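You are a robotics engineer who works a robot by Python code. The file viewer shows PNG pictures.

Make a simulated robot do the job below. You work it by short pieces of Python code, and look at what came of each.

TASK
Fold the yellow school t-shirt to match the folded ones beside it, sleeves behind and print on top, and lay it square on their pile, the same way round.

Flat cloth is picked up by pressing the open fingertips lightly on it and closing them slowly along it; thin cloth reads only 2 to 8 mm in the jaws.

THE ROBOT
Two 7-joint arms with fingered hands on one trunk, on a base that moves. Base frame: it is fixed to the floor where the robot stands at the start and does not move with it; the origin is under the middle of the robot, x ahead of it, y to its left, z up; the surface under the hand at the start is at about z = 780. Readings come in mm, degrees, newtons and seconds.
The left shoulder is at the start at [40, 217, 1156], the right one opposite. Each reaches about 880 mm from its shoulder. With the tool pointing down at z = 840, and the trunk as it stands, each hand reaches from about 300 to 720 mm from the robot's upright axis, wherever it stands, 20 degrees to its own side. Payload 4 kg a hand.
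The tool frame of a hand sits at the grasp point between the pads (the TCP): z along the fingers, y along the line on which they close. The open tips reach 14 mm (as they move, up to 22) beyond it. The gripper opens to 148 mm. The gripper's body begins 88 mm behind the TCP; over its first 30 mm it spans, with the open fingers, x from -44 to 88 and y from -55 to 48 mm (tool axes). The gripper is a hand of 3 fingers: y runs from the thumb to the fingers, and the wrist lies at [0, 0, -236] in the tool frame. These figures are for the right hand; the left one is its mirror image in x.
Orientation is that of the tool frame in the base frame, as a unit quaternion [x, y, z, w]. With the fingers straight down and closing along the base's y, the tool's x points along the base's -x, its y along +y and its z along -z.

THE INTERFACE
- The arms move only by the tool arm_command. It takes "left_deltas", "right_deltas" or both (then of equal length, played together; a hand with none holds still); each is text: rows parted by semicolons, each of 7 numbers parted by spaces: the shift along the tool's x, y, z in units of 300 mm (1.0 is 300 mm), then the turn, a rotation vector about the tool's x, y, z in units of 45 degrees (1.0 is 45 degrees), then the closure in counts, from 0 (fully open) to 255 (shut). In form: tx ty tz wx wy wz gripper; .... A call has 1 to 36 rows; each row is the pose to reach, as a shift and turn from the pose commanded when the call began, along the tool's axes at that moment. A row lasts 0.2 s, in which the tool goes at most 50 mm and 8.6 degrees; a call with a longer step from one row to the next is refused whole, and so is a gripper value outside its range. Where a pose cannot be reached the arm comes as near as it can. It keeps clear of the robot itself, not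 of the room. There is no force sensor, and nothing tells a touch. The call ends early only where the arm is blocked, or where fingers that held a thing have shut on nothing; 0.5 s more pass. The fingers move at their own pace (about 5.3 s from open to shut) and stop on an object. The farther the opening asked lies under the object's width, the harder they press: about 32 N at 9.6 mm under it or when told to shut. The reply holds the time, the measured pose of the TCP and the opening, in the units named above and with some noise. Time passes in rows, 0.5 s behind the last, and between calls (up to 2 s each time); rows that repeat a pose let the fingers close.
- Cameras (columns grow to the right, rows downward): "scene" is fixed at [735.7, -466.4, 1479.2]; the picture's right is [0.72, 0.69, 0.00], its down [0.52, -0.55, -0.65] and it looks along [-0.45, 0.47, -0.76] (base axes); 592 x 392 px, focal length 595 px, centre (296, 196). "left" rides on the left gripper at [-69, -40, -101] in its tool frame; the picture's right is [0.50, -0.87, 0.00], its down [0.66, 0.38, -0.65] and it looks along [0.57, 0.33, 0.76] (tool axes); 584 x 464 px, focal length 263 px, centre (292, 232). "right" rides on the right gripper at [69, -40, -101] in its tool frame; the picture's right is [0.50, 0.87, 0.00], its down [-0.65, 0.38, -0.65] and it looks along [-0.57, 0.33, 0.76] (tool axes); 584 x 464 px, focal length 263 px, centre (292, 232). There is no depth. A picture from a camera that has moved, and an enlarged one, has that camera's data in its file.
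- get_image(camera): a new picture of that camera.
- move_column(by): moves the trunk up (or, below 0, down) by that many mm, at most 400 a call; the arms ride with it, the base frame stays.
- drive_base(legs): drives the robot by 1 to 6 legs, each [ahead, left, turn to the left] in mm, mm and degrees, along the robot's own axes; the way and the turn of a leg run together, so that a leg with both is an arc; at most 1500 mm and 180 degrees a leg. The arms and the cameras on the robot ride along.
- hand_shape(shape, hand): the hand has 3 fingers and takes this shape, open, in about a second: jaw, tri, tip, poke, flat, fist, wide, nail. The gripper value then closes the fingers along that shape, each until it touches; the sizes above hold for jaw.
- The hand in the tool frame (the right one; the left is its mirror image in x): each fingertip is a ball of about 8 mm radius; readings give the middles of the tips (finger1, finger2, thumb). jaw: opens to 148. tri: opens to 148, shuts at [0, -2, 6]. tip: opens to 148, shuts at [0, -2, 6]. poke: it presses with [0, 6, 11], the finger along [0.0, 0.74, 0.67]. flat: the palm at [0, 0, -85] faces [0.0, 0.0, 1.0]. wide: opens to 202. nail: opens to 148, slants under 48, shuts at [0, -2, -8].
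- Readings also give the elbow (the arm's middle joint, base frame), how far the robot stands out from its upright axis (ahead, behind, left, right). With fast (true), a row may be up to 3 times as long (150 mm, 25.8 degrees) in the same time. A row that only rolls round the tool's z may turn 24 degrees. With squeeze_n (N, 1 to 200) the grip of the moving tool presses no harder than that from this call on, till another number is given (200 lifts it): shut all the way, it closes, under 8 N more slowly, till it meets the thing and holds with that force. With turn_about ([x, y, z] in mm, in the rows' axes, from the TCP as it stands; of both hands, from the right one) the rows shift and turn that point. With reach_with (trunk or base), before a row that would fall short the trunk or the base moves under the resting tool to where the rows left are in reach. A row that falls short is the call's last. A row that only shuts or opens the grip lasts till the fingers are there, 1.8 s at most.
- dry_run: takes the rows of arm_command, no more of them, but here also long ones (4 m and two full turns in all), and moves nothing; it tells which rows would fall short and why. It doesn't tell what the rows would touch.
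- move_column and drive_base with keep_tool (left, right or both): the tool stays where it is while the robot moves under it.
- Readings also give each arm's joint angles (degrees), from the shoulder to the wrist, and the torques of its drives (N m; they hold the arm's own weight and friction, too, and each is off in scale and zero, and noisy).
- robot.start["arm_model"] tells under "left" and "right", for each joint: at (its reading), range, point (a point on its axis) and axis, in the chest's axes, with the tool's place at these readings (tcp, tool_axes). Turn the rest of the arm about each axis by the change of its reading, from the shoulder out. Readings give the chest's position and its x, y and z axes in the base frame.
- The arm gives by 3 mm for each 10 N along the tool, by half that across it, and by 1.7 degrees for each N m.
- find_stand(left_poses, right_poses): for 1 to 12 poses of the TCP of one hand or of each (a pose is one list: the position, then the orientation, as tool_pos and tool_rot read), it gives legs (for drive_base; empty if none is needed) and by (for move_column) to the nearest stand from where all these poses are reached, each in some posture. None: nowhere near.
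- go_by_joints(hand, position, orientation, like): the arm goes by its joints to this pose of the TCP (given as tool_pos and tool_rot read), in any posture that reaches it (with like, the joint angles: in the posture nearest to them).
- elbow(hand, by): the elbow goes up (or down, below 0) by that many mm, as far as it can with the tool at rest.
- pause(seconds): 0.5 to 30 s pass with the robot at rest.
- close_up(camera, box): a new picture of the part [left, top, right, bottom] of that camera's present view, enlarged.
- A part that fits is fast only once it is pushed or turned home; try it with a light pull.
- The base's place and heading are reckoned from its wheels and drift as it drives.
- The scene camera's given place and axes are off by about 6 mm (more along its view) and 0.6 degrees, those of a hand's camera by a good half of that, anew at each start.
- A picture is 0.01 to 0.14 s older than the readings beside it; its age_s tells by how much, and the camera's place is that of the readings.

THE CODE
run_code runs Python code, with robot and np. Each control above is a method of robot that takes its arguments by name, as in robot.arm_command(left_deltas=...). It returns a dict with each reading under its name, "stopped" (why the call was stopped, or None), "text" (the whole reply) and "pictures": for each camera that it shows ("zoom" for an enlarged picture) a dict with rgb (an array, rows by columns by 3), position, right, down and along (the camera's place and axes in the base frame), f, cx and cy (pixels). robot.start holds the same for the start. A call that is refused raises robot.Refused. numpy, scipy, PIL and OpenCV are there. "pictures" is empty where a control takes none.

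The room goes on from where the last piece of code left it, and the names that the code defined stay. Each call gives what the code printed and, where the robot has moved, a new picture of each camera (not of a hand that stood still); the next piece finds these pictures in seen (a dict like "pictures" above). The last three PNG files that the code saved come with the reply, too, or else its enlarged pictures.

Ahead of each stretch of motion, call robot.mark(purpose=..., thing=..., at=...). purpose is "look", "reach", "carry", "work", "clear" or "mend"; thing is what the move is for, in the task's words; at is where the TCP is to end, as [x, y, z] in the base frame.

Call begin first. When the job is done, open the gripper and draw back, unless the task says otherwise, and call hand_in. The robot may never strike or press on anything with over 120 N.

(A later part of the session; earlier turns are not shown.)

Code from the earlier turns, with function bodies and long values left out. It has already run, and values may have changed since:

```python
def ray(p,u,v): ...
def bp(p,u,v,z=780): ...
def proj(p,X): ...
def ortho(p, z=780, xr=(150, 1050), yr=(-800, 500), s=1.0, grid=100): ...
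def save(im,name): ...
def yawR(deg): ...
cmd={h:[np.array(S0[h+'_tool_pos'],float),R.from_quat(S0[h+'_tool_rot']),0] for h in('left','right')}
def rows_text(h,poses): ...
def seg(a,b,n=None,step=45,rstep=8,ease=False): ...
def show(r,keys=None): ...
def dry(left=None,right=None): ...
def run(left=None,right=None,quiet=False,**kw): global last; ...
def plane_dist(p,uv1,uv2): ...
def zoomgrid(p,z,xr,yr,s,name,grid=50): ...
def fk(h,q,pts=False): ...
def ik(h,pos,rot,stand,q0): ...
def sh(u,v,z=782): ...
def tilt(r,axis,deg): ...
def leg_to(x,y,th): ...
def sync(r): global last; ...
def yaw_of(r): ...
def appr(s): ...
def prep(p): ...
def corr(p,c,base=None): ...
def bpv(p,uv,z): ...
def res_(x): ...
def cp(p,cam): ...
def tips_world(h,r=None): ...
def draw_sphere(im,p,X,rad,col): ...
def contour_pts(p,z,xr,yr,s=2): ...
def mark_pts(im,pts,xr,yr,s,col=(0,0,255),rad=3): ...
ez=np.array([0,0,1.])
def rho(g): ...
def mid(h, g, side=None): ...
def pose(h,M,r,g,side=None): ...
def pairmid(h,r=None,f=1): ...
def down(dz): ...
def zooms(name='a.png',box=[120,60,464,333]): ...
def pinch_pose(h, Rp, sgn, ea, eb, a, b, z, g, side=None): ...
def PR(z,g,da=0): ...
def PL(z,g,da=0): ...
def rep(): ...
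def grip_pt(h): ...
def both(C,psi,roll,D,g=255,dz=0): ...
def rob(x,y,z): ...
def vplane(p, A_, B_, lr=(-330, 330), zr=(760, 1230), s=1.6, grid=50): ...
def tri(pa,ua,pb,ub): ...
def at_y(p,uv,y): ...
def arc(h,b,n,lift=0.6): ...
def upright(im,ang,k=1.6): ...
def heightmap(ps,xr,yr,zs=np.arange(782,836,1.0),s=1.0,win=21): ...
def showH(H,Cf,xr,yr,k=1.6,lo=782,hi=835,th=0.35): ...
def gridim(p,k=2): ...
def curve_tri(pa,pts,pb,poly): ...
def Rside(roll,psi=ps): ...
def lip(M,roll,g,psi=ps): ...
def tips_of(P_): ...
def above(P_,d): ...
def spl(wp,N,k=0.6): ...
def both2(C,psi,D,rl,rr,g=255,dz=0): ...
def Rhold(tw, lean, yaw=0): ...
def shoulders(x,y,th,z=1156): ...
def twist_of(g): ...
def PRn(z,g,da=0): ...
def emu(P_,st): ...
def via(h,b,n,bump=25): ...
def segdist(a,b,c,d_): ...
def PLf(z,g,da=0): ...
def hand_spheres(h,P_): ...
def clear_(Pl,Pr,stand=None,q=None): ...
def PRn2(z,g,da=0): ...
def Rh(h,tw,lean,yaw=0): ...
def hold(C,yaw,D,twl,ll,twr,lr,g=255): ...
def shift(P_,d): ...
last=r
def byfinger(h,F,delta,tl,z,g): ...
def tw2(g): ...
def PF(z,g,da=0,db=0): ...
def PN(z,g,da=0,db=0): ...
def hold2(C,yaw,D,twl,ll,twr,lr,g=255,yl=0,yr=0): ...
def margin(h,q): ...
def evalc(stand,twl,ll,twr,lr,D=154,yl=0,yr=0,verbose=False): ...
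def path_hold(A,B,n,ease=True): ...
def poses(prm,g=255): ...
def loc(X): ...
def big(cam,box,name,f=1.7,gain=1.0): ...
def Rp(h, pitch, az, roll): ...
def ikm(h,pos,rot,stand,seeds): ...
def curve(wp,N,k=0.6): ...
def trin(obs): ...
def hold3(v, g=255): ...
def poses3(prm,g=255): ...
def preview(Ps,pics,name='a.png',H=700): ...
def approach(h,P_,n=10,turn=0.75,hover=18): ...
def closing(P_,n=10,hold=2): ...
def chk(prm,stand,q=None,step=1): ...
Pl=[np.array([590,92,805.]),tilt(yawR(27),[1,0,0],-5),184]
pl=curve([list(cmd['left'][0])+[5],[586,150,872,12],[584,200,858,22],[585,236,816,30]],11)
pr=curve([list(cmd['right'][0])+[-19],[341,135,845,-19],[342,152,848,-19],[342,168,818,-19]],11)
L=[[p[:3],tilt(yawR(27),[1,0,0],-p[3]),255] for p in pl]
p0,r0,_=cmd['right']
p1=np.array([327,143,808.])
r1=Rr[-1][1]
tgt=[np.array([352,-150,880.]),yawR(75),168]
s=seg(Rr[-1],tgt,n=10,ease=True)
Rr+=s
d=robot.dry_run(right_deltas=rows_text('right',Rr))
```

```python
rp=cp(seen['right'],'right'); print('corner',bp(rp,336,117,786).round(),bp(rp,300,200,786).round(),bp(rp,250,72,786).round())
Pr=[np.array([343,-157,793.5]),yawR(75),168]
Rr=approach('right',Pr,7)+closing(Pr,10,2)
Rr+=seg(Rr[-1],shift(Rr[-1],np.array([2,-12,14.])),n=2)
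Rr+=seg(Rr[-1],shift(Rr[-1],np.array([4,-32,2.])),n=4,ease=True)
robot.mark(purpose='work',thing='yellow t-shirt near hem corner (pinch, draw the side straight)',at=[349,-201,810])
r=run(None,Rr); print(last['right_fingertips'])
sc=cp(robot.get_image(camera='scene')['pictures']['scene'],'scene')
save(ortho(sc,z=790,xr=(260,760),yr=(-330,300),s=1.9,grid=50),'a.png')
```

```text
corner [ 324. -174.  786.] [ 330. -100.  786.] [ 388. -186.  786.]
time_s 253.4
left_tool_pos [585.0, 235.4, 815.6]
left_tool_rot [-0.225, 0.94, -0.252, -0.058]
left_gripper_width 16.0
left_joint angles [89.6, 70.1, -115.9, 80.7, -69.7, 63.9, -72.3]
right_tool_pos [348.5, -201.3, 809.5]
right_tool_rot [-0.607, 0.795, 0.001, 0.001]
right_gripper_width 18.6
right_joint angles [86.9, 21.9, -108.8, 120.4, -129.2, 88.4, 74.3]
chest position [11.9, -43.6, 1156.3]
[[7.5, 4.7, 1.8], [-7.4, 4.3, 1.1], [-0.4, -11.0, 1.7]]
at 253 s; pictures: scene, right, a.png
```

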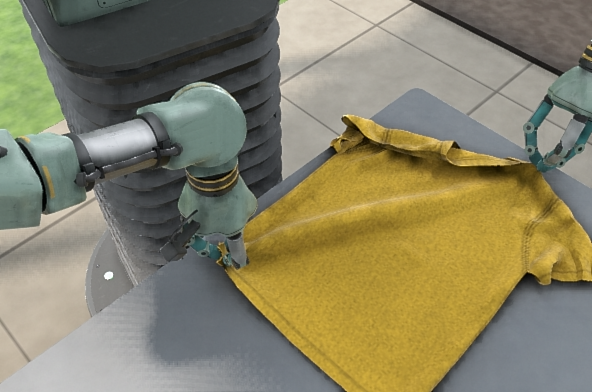

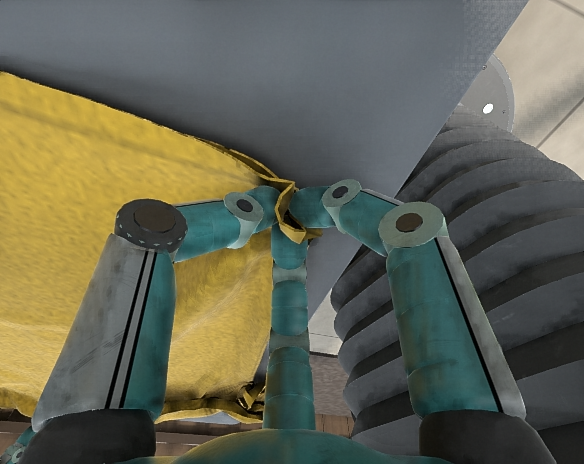

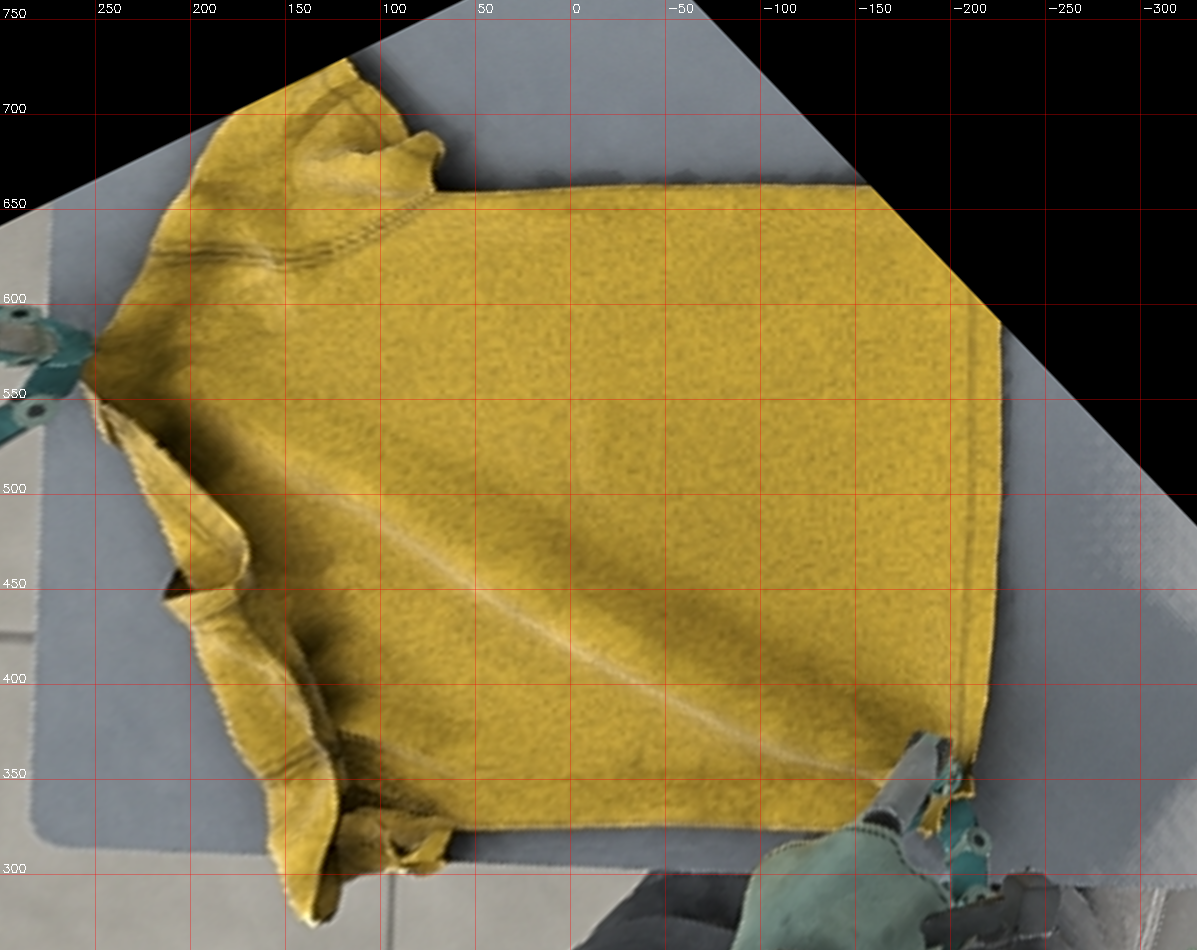

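```python
p0,r0,_=cmd['left']; p1=np.array([580,232,804.]); r1=tilt(yawR(27),[1,0,0],-18)
L=seg(cmd['left'],[p1,r1,255],n=3)
L+=[[p1+np.array([0,dy,d]),r1,g] for dy,d,g in((0,0,235),(1,1,216),(5,5,204),(10,20,196),(10,48,190),(0,76,184))]
tgt=[np.array([372,160,900.]),yawR(0),168]
s=seg(L[-1],tgt,n=9,ease=True)
for i,p in enumerate(s): p[0]=p[0]+ez*15*np.sin(np.pi*(i+1)/9)
L+=s
d=robot.dry_run(left_deltas=rows_text('left',L)); print(d['text'])
if 'every row is in reach' in d['text']:
    robot.mark(purpose='reach',thing='yellow t-shirt near sleeve',at=[372,160,900])
    r=run(L)
    sc=cp(robot.get_image(camera='scene')['pictures']['scene'],'scene')
    save(ortho(sc,z=790,xr=(260,760),yr=(-330,300),s=1.9,grid=50),'a.png')
    S2=big('scene',[310,70,530,225],'b.png',f=2.0,gain=1.3)
    L2=big('left',[130,60,470,400],'c.png',f=2.0,gain=1.15)
```

```text
every row is in reach
left fingertips at the last pose, as now bent (base frame): [[377.0, 161.0, 900.0], [367.0, 160.0, 900.0], [372.0, 152.0, 899.0]]
time_s 257.7
left_tool_pos [373.7, 158.8, 900.3]
left_tool_rot [0.001, 1.0, 0.001, -0.003]
left_gripper_width 48.3
left_joint angles [113.3, 68.1, -122.8, 144.5, -121.2, 91.7, -27.1]
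right_tool_pos [348.8, -201.8, 809.4]
right_tool_rot [-0.607, 0.794, 0.001, 0.001]
right_gripper_width 18.6
right_joint angles [87.0, 21.9, -108.7, 120.3, -129.0, 88.5, 74.1]
chest position [11.3, -44.1, 1155.3]
at 258 s; pictures: scene, left, a.png, b.png, c.png
```

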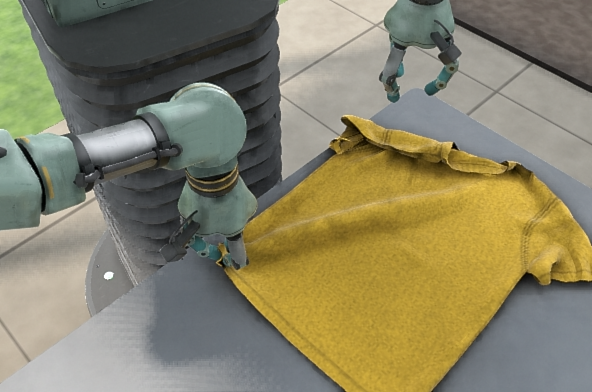

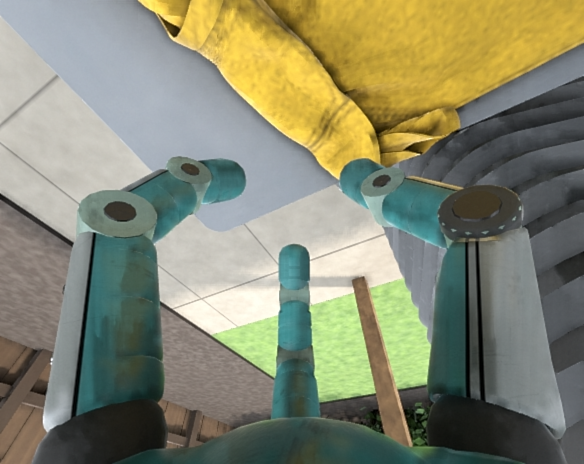

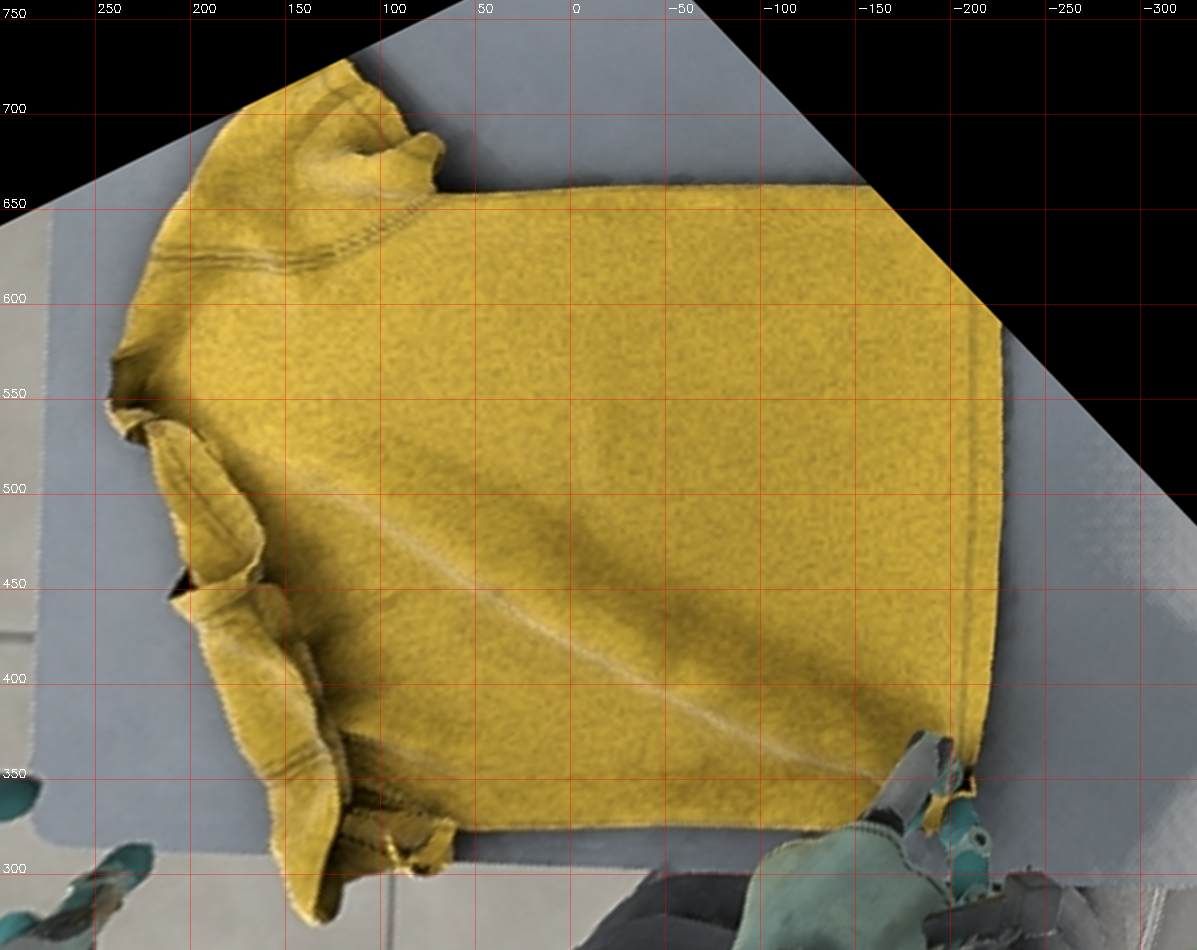

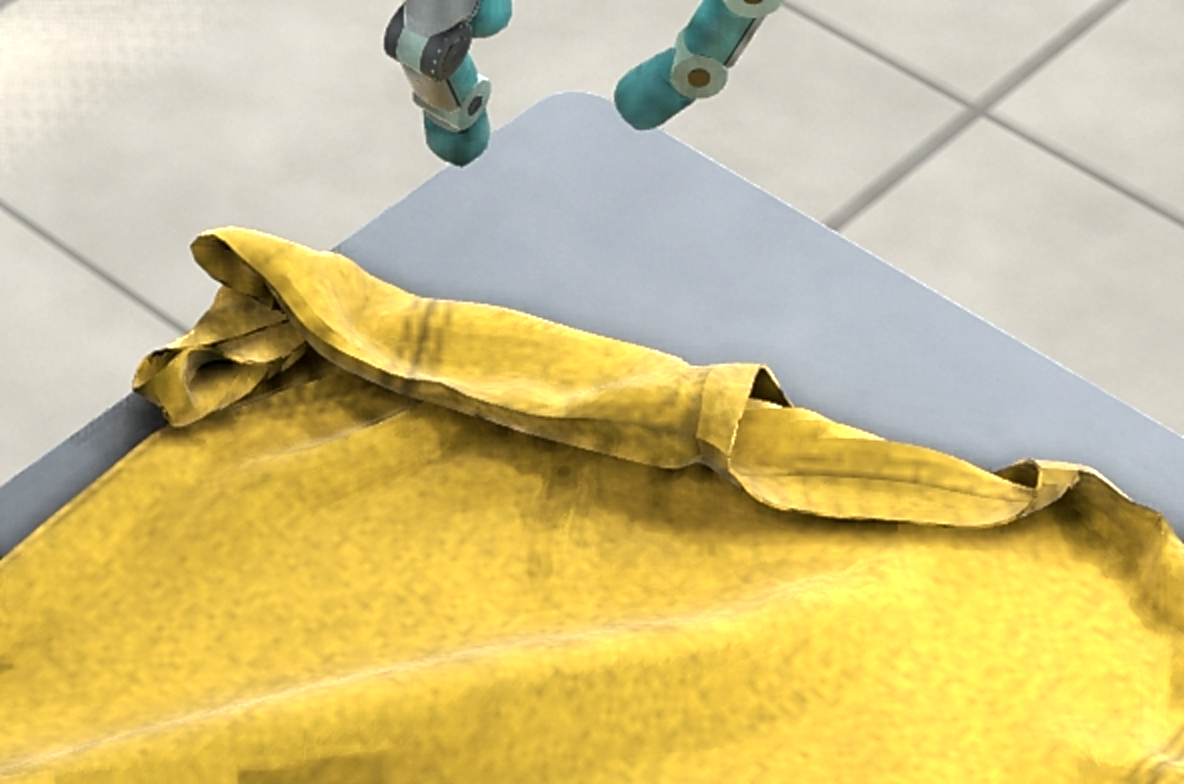

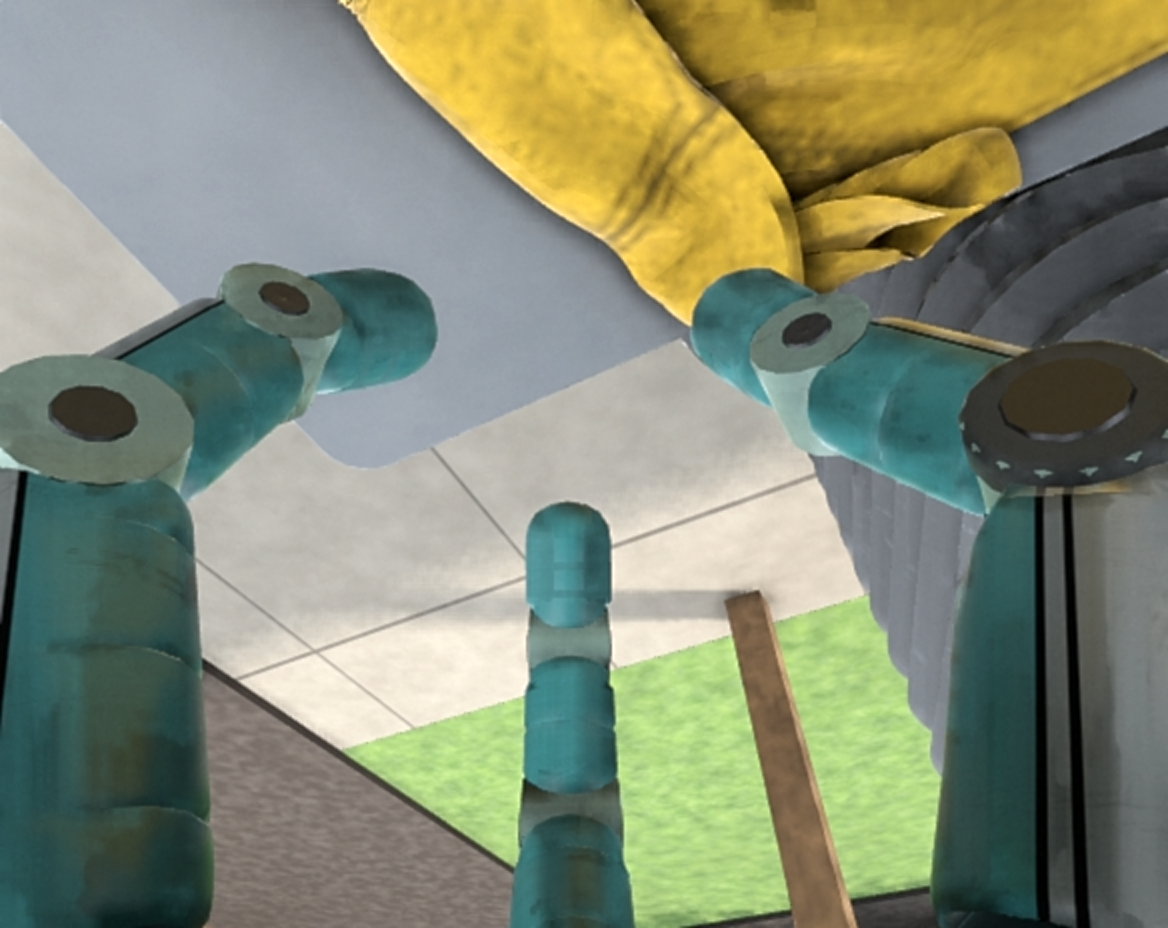

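```python
P0=[np.array([440,68,811.]),yawR(8),118]
L=approach('left',P0,9,0.8)
pts=curve([[440,68,811],[439,110,808],[434,180,805],[430,236,803]],9,k=0.8)
L+=[[p,yawR(8),118] for p in pts]
pts=curve([[430,236,803],[426,252,825],[400,225,872],[385,185,885]],6)
L+=[[p,tilt(yawR(8),[0,1,0],3*i),118+8*i] for i,p in enumerate(pts)]
d=robot.dry_run(left_deltas=rows_text('left',L)); print(d['text'])
if 'every row is in reach' in d['text']:
    robot.mark(purpose='work',thing='yellow t-shirt collar (stroke it flat)',at=[385,185,885])
    r=run(L)
    sc=cp(robot.get_image(camera='scene')['pictures']['scene'],'scene')
    save(ortho(sc,z=790,xr=(260,760),yr=(-330,300),s=1.9,grid=50),'a.png')
    S2=big('scene',[310,70,530,225],'b.png',f=2.0,gain=1.3)
```

```text
every row is in reach
left fingertips at the last pose, as now bent (base frame): [[409.0, 205.0, 872.0], [353.0, 196.0, 887.0], [388.0, 151.0, 878.0]]
time_s 263.1
left_tool_pos [384.5, 184.2, 885.1]
left_tool_rot [-0.068, 0.989, 0.008, -0.128]
left_gripper_width 57.4
left_joint angles [105.9, 70.3, -118.4, 129.2, -109.5, 96.6, -40.3]
right_tool_pos [348.8, -201.8, 809.2]
right_tool_rot [-0.607, 0.795, 0.001, 0.001]
right_gripper_width 18.6
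right_joint angles [86.9, 21.9, -108.8, 120.3, -129.1, 88.4, 74.2]
chest position [11.5, -44.0, 1156.2]
at 264 s; pictures: scene, left, a.png, b.png
```

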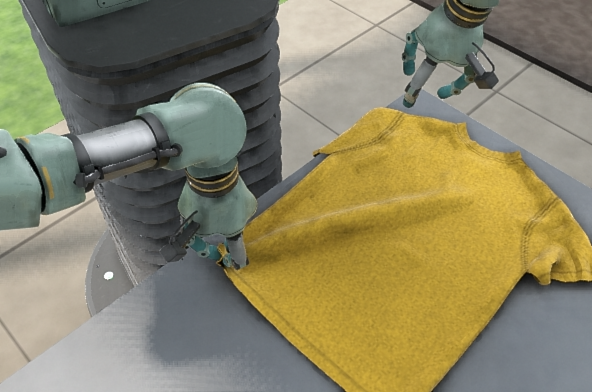

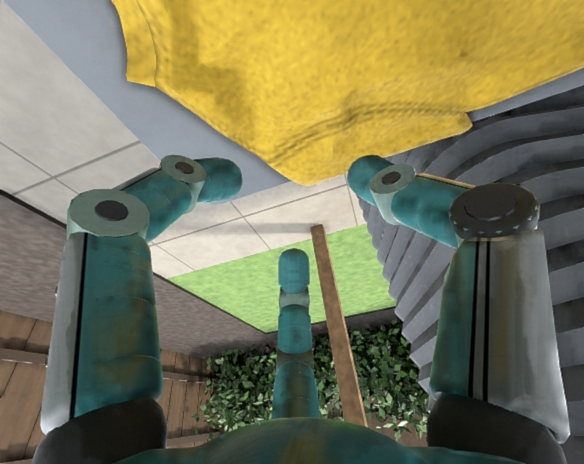

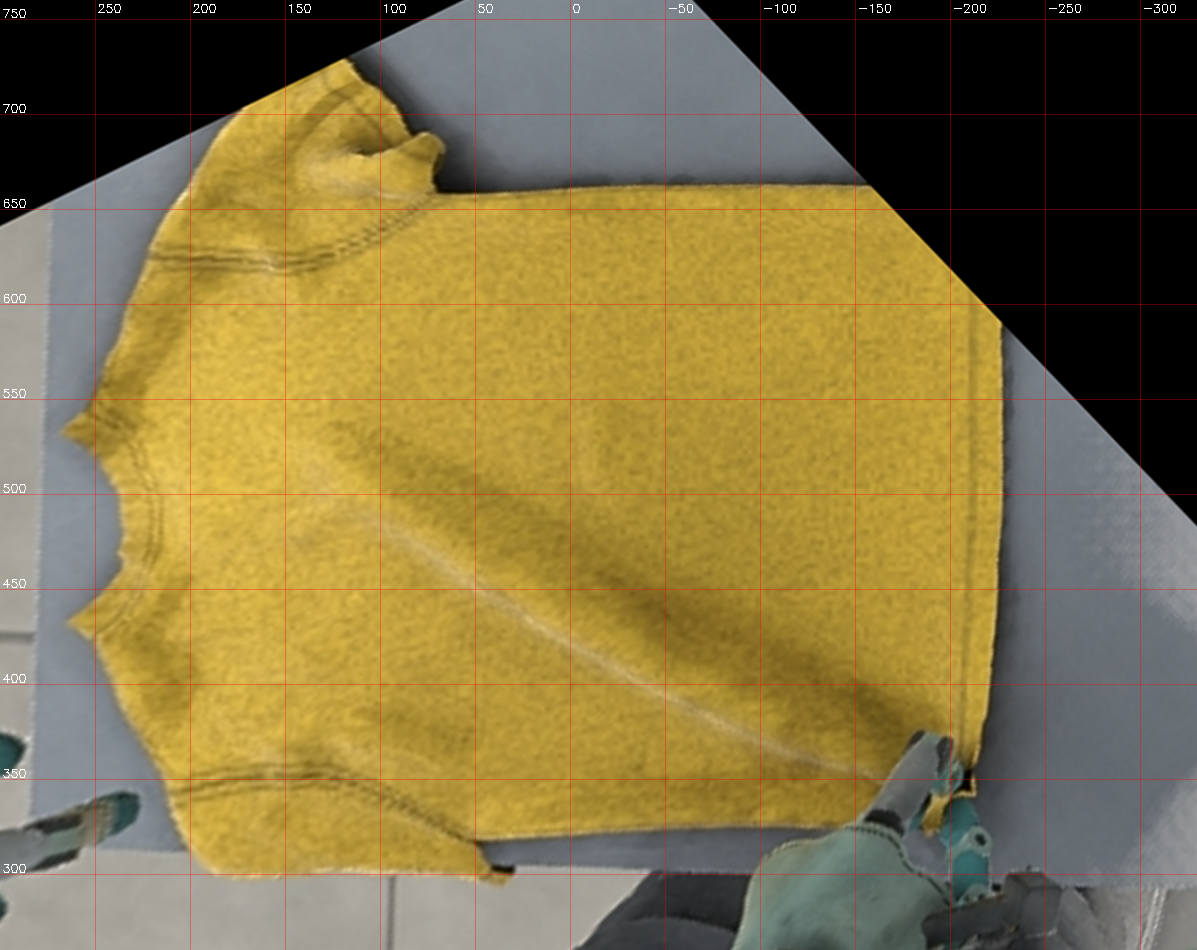

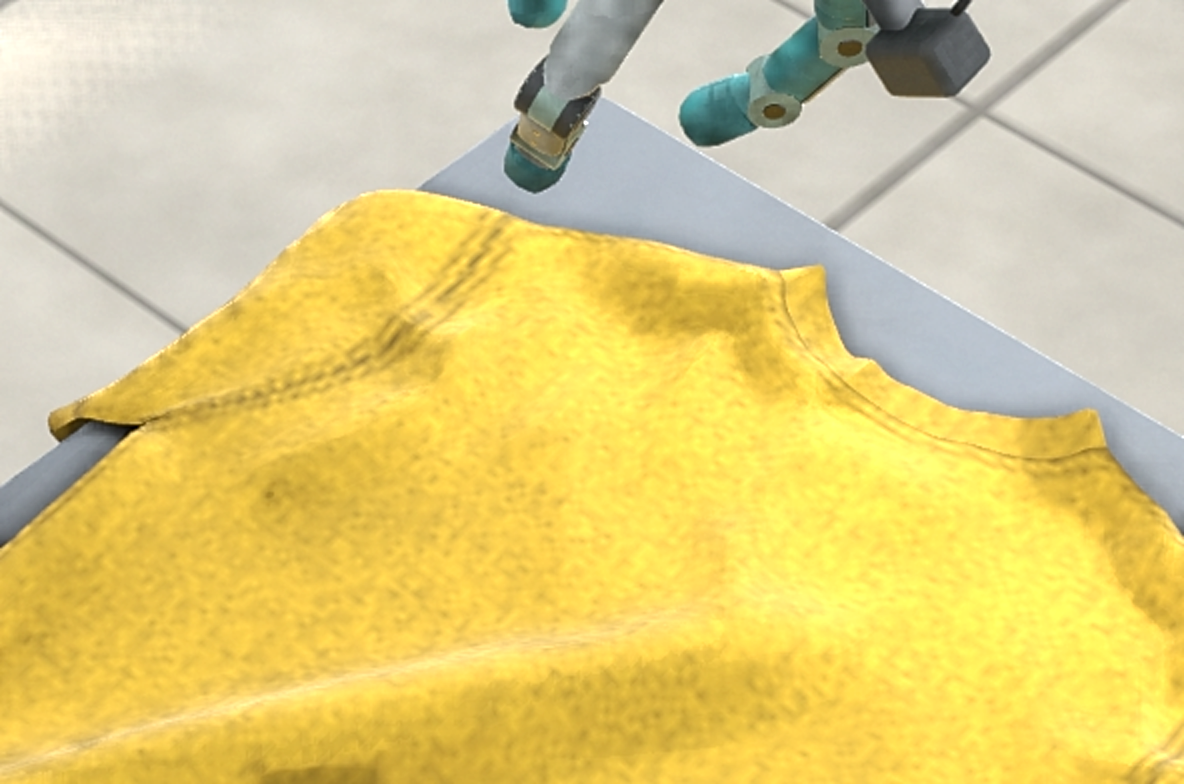

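```python
def PC_(c,rot,g): return [np.array(c,float)-rot.apply([0,0,6]),rot,g]
rl=tilt(yawR(30),[0,1,0],11)
Pl=PC_([326,166,791.8],rl,165); print(tips_of(Pl))
L=approach('left',Pl,9)
gs=np.linspace(165,255,11)[1:]
L+=[PC_([326+1.0*(i+1)/10,166,791.8-2.6*min(1,(i+1)/9)],rl,g) for i,g in enumerate(gs)]; L+=[L[-1]]*2
L+=seg(L[-1],shift(L[-1],np.array([10,0,32.])),n=4,ease=True)
d=robot.dry_run(left_deltas=rows_text('left',L)); print(d['text'])
if 'every row is in reach' in d['text']:
    robot.mark(purpose='reach',thing='yellow t-shirt near sleeve',at=[328,166,797])
    r=run(L); rep(); print(last['left_fingertips'])
    S2=big('scene',[290,50,510,205],'b.png',f=2.0,gain=1.3)
```

```text
[[293. 166. 798.]
 [343. 195. 789.]
 [343. 137. 789.]]
every row is in reach
left fingertips at the last pose, as now bent (base frame): [[355.0, 196.0, 818.0], [302.0, 165.0, 828.0], [355.0, 133.0, 818.0]]
time_s 270.5
left_tool_pos [337.4, 164.5, 827.2]
left_tool_rot [-0.258, 0.961, 0.025, -0.094]
left_gripper_width 17.1
left_joint angles [93.8, 68.4, -118.8, 139.5, -122.8, 87.0, 0.7]
right_tool_pos [348.8, -201.9, 809.3]
right_tool_rot [-0.607, 0.795, 0.001, 0.001]
right_gripper_width 18.6
right_joint angles [87.0, 21.9, -108.7, 120.3, -129.0, 88.5, 74.1]
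chest position [11.4, -44.1, 1155.2]
left cmd [338.14 166.   827.09] meas [337.4, 164.5, 827.2] 
 [[339.58 170.21 825.44]
 [332.77 163.09 828.73]
 [341.86 156.6  824.39]]
right cmd [ 349.  -201.   809.5] meas [348.8, -201.9, 809.3] 
 [[ 342.29 -207.89  807.48]
 [ 346.6  -193.63  808.22]
 [ 359.52 -204.41  807.6 ]]
[[-5.0, 3.7, 1.3], [4.9, 1.2, -0.6], [-0.3, -9.3, 1.9]]
at 271 s; pictures: scene, left, b.png
```

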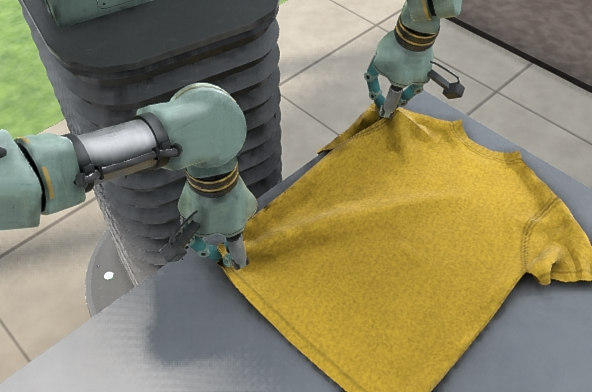

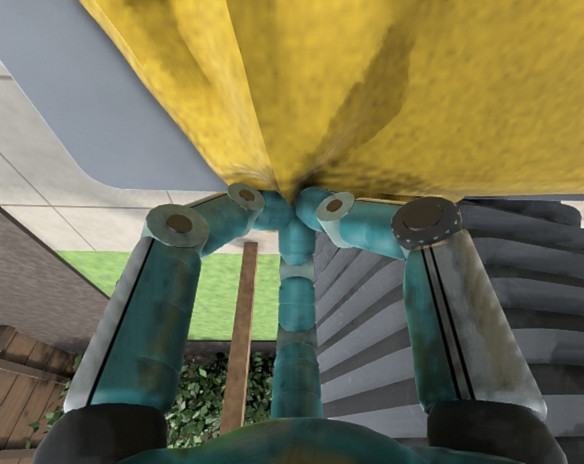

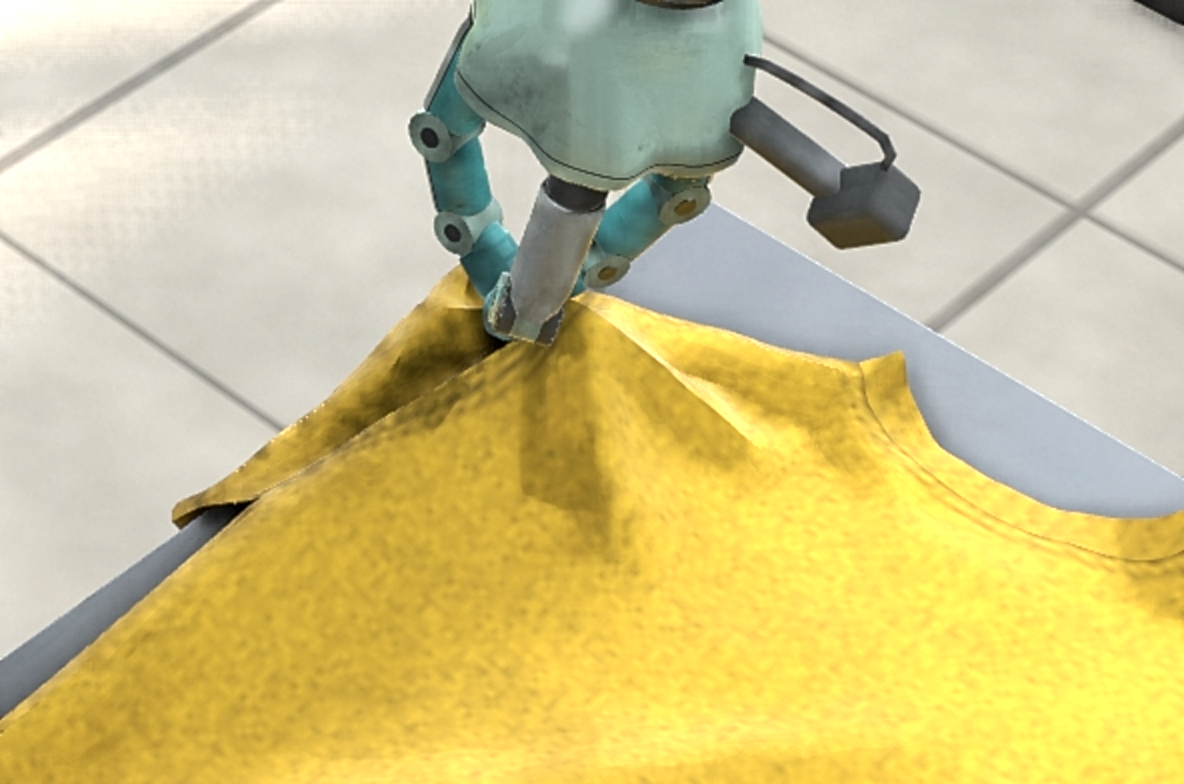

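```python
pl=curve([list(cmd['left'][0])+[11],[385,167,850,14],[425,168,840,18],[447,169,820,20]],11)
pr=curve([list(cmd['right'][0])+[0],[385,-202,843,8],[425,-202,838,15],[447,-202,815,20]],11)
L=[[p[:3],tilt(yawR(30),[0,1,0],p[3]),255] for p in pl]
Rr=[[p[:3],tilt(yawR(75),[0,1,0],p[3]),255] for p in pr]
d=robot.dry_run(left_deltas=rows_text('left',L),right_deltas=rows_text('right',Rr)); print(d['text'])
def top(z=795,name='a.png'):
    global sc
    sc=cp(robot.get_image(camera='scene')['pictures']['scene'],'scene')
    save(ortho(sc,z=z,xr=(280,760),yr=(-300,300),s=2.0,grid=50),name)
if 'every row is in reach' in d['text']:
    robot.mark(purpose='work',thing='yellow t-shirt near side (fold behind)',at=[447,169,820])
    r=run(L,Rr); top()
```

```text
every row is in reach
left fingertips at the last pose, as now bent (base frame): [[449.0, 174.0, 818.0], [444.0, 167.0, 822.0], [451.0, 160.0, 817.0]]
right fingertips at the last pose, as now bent (base frame): [[440.0, -210.0, 815.0], [444.0, -195.0, 814.0], [456.0, -206.0, 809.0]]
time_s 273.5
left_tool_pos [447.2, 167.9, 820.0]
left_tool_rot [-0.254, 0.952, 0.044, -0.164]
left_gripper_width 17.1
left_joint angles [94.6, 59.4, -118.1, 108.2, -104.0, 89.9, -27.4]
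right_tool_pos [447.1, -202.9, 814.3]
right_tool_rot [-0.599, 0.782, 0.106, -0.135]
right_gripper_width 18.6
right_joint angles [87.6, 8.0, -109.6, 74.1, -102.4, 99.9, 30.9]
chest position [12.3, -44.0, 1156.3]
at 273 s; pictures: scene, right, left, a.png
```

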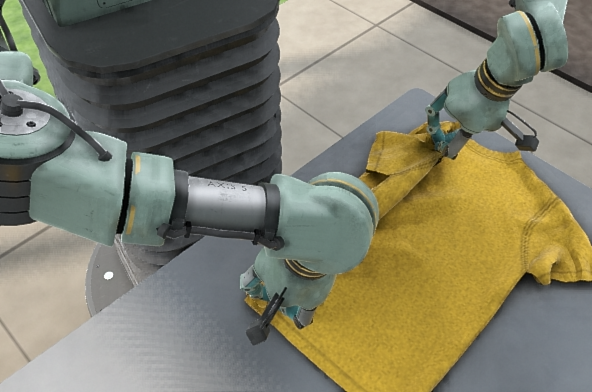

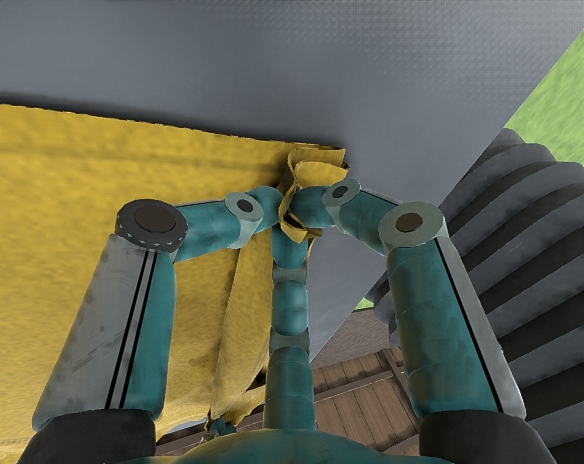

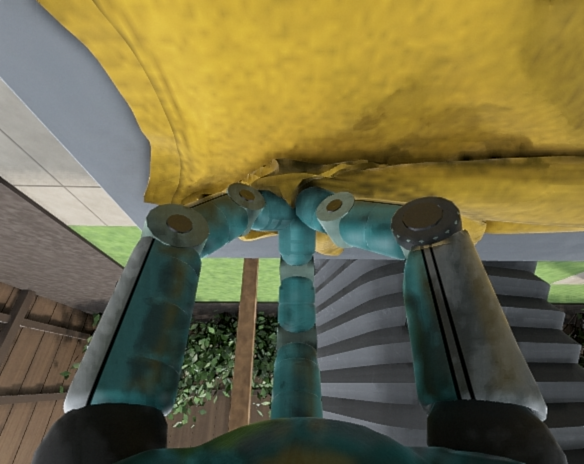

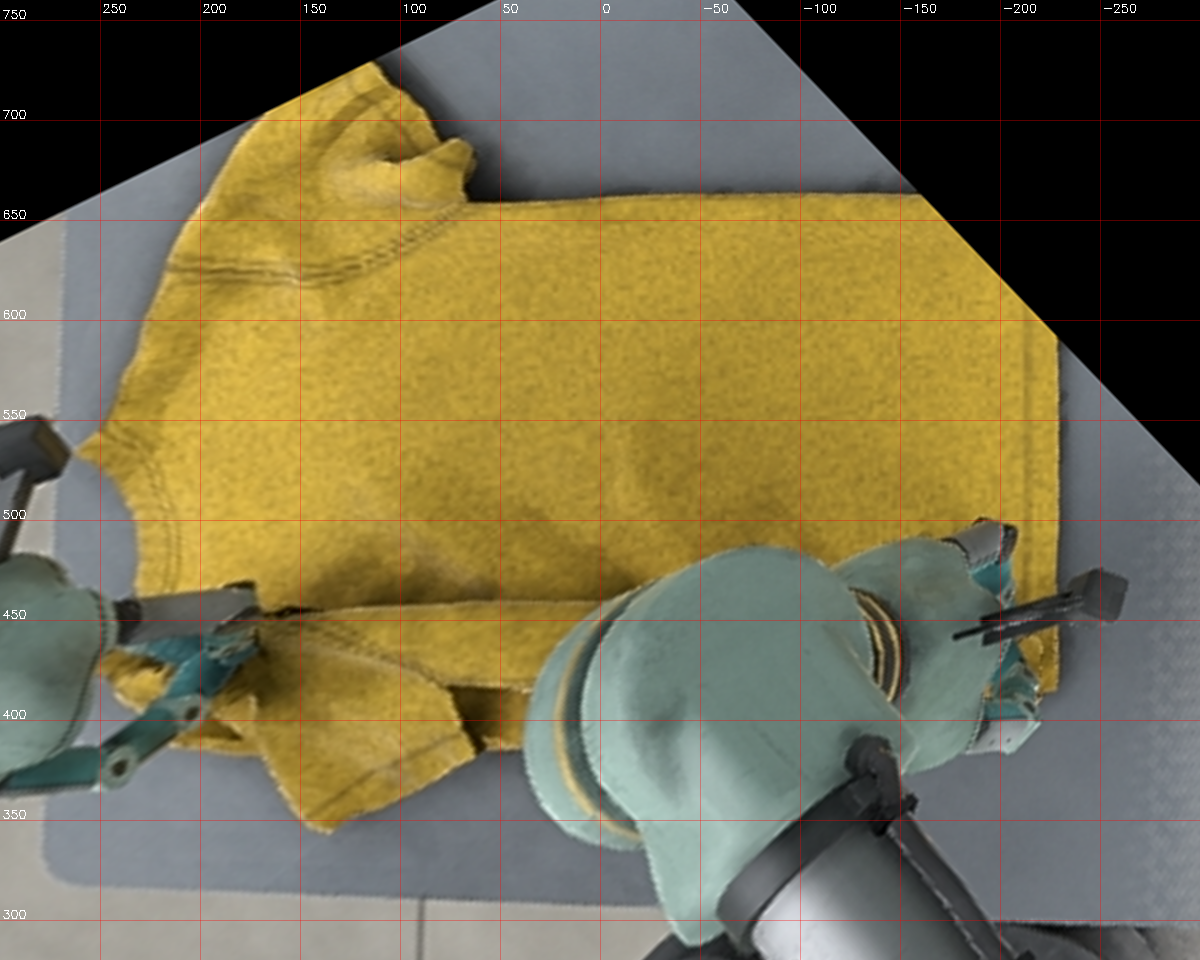

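```python
rp=cp(seen['right'],'right')
for z in(786,795): print(z,[bp(rp,u,v,z)[:2].round().tolist() for u,v in[(346,150),(348,165),(290,145),(310,255),(308,300),(305,360)]])
p0,r0,_=cmd['left']
L=[[p0+np.array([dx,0,d]),r0,g] for dx,d,g in((0,-3,238),(0,-3,218),(0,0,204),(0,10,196),(-3,28,188),(-10,48,182))]
tgt=[np.array([388,128,880.]),tilt(yawR(10),[0,1,0],10),172]
L+=seg(L[-1],tgt,n=5,ease=True)
robot.mark(purpose='reach',thing='yellow t-shirt near sleeve cuff',at=[388,128,880])
r=run(L); top()
S2=big('scene',[330,85,500,215],'b.png',f=2.0,gain=1.2)
L2=big('left',[130,20,470,300],'c.png',f=2.0,gain=1.15)
```

```text
786 [[410.0, -226.0], [404.0, -217.0], [444.0, -225.0], [403.0, -139.0], [382.0, -72.0], [329.0, 97.0]]
795 [[417.0, -230.0], [412.0, -221.0], [448.0, -229.0], [410.0, -149.0], [391.0, -88.0], [343.0, 68.0]]
time_s 276.5
left_tool_pos [387.7, 126.9, 879.9]
left_tool_rot [-0.086, 0.993, 0.008, -0.086]
left_gripper_width 46.7
left_joint angles [101.8, 61.0, -114.6, 132.8, -112.7, 91.2, -22.4]
right_tool_pos [446.5, -202.9, 814.8]
right_tool_rot [-0.599, 0.782, 0.106, -0.135]
right_gripper_width 18.6
right_joint angles [87.7, 8.1, -109.6, 74.3, -102.4, 99.9, 31.0]
chest position [12.1, -44.1, 1156.3]
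at 277 s; pictures: scene, left, a.png, b.png, c.png
```

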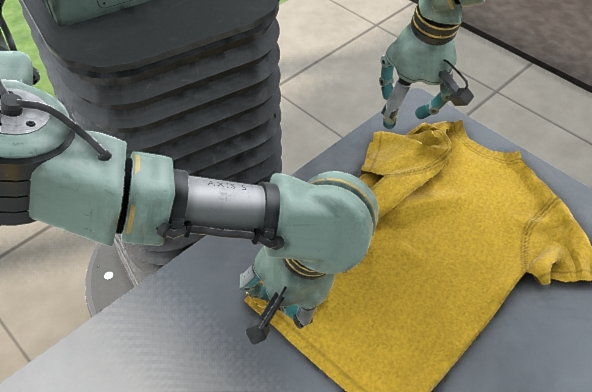

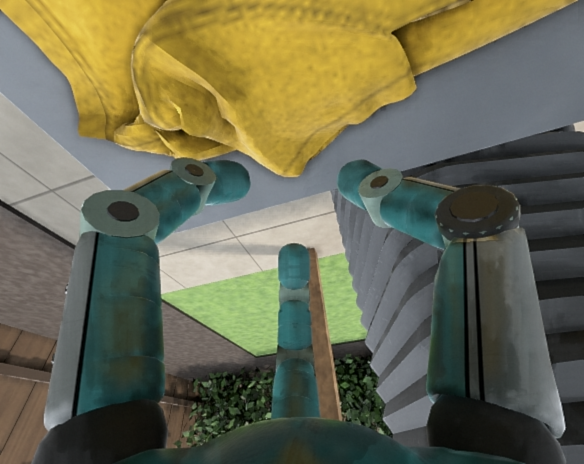

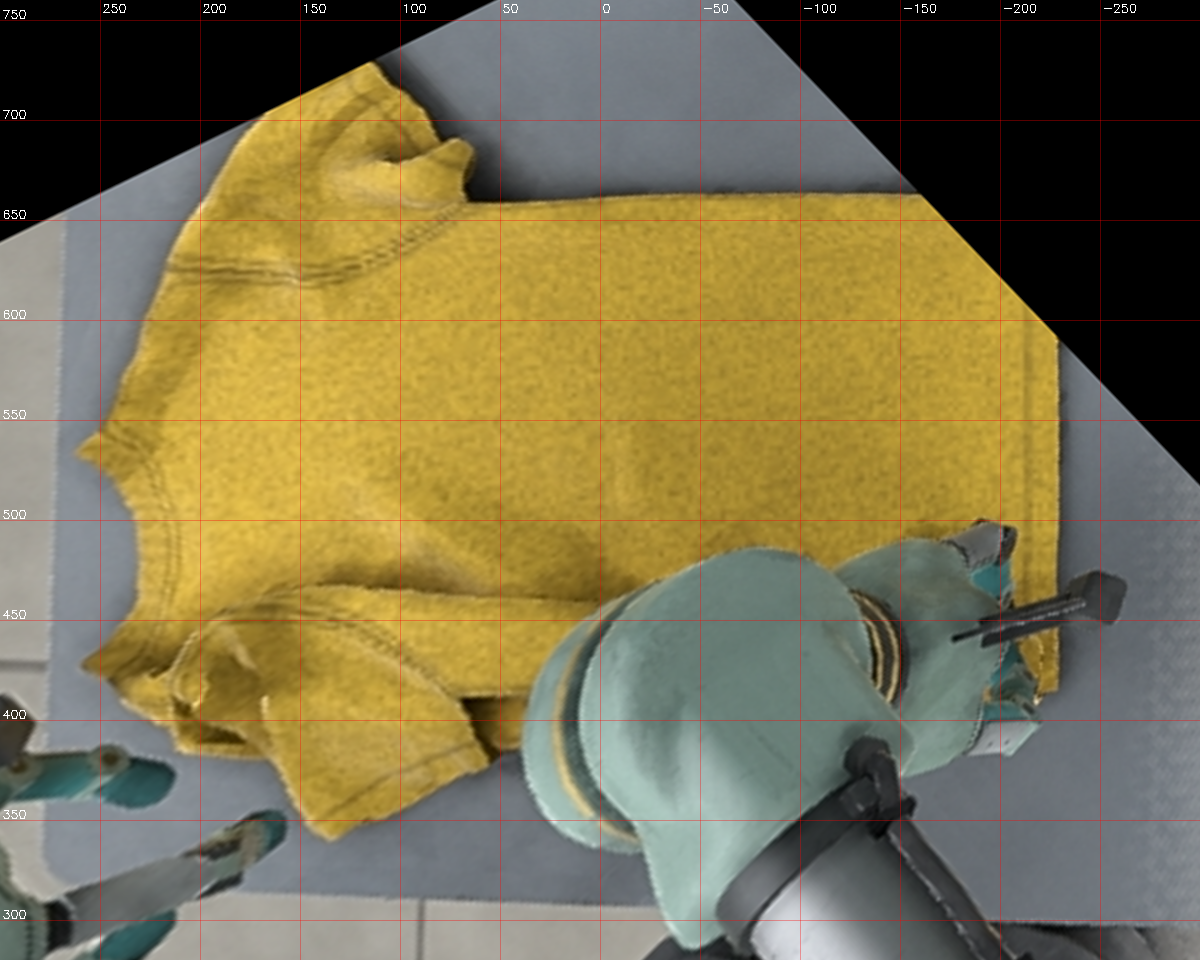

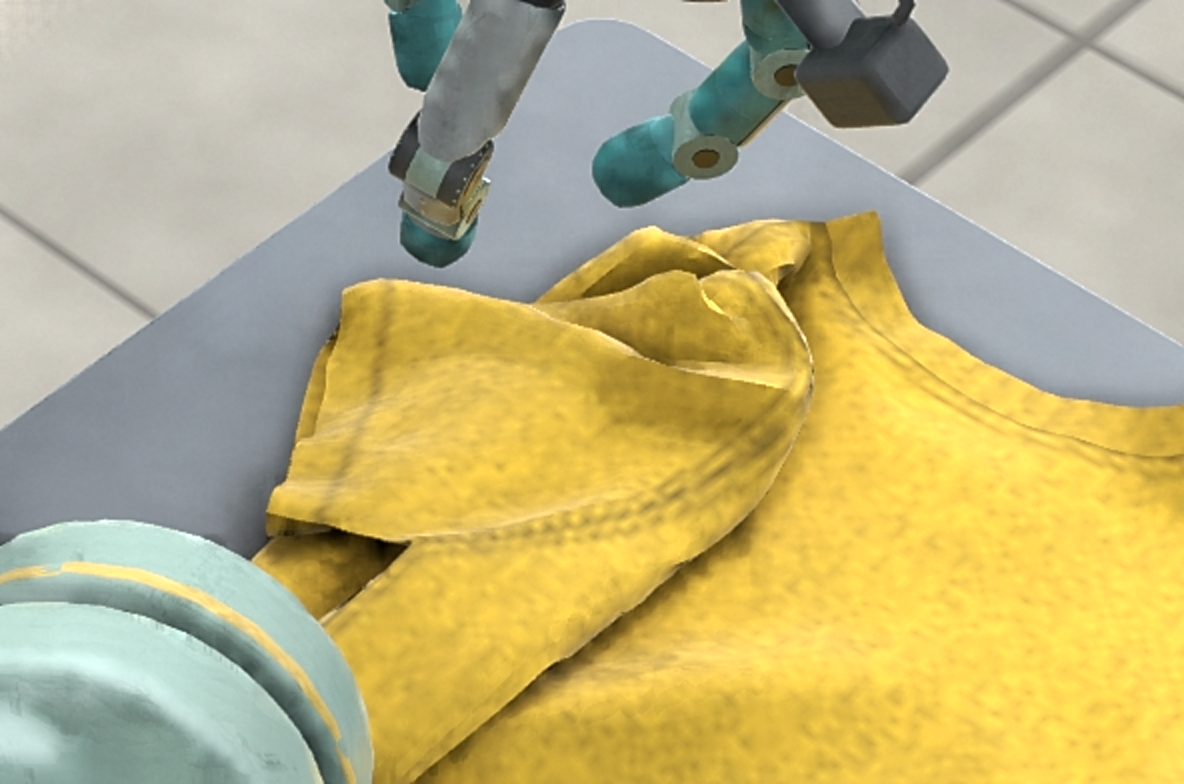

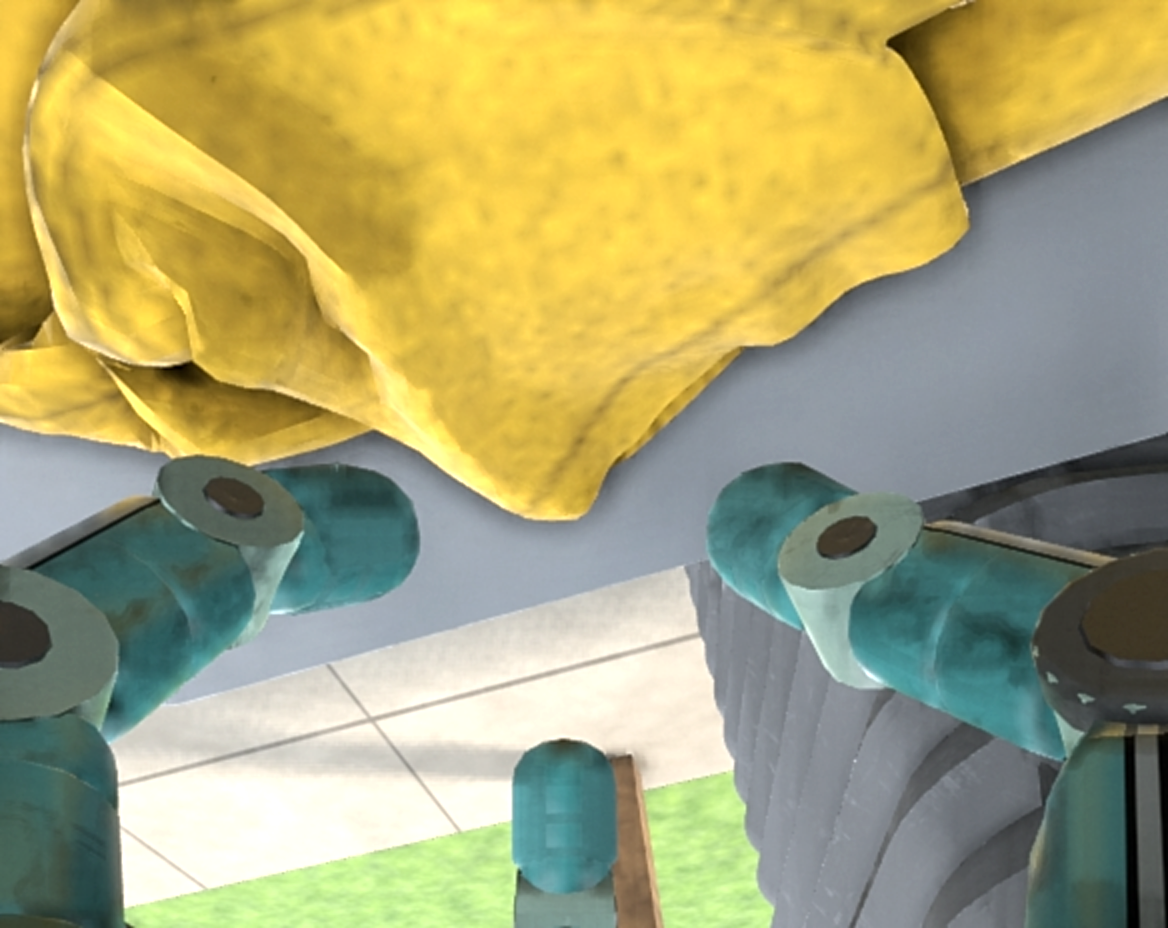

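```python
rl=tilt(yawR(17),[0,1,0],6)
Pl=PC_([357,128,790.0],rl,172); print(tips_of(Pl))
L=approach('left',Pl,7)
L+=[PC_([357,128,790.0-1.5*min(1,(i+1)/8)],rl,g) for i,g in enumerate(np.linspace(172,255,10)[1:])]; L+=[L[-1]]*2
robot.mark(purpose='reach',thing='yellow t-shirt near sleeve cuff',at=[357,128,795])
r=run(L,quiet=True); print(last['left_fingertips'],last['left_gripper_width'])
pl=curve([list(cmd['left'][0])+[6],[385,129,845,8],[450,132,872,12],[500,136,852,17],[524,138,826,20]],13)
L=[[p[:3],tilt(yawR(17),[0,1,0],p[3]),255] for p in pl]
Rr=[cmd['right']]*6+seg(cmd['right'],[np.array([424,-202,812.]),cmd['right'][1],255],n=7,ease=True)
robot.mark(purpose='work',thing='yellow t-shirt near sleeve (lay across the back)',at=[524,138,826])
r=run(L,Rr); top(); print(last['left_fingertips'])
```

```text
[[326. 135. 793.]
 [379. 151. 788.]
 [366.  98. 789.]]
[[-8.2, 4.0, 1.3], [7.4, 2.3, 0.1], [-0.8, -9.4, 2.0]] 20.1
time_s 285.0
left_tool_pos [523.6, 137.1, 826.2]
left_tool_rot [-0.147, 0.974, 0.025, -0.169]
left_gripper_width 20.1
left_joint angles [94.2, 48.7, -117.0, 89.0, -98.3, 93.3, -51.0]
right_tool_pos [423.7, -203.0, 811.5]
right_tool_rot [-0.599, 0.782, 0.106, -0.135]
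right_gripper_width 18.6
right_joint angles [87.4, 10.7, -109.1, 81.5, -103.5, 98.2, 36.4]
chest position [12.6, -44.2, 1156.4]
[[-8.2, 4.0, 1.3], [7.4, 2.3, 0.1], [-0.8, -9.4, 2.0]]
at 285 s; pictures: scene, right, left, a.png
```

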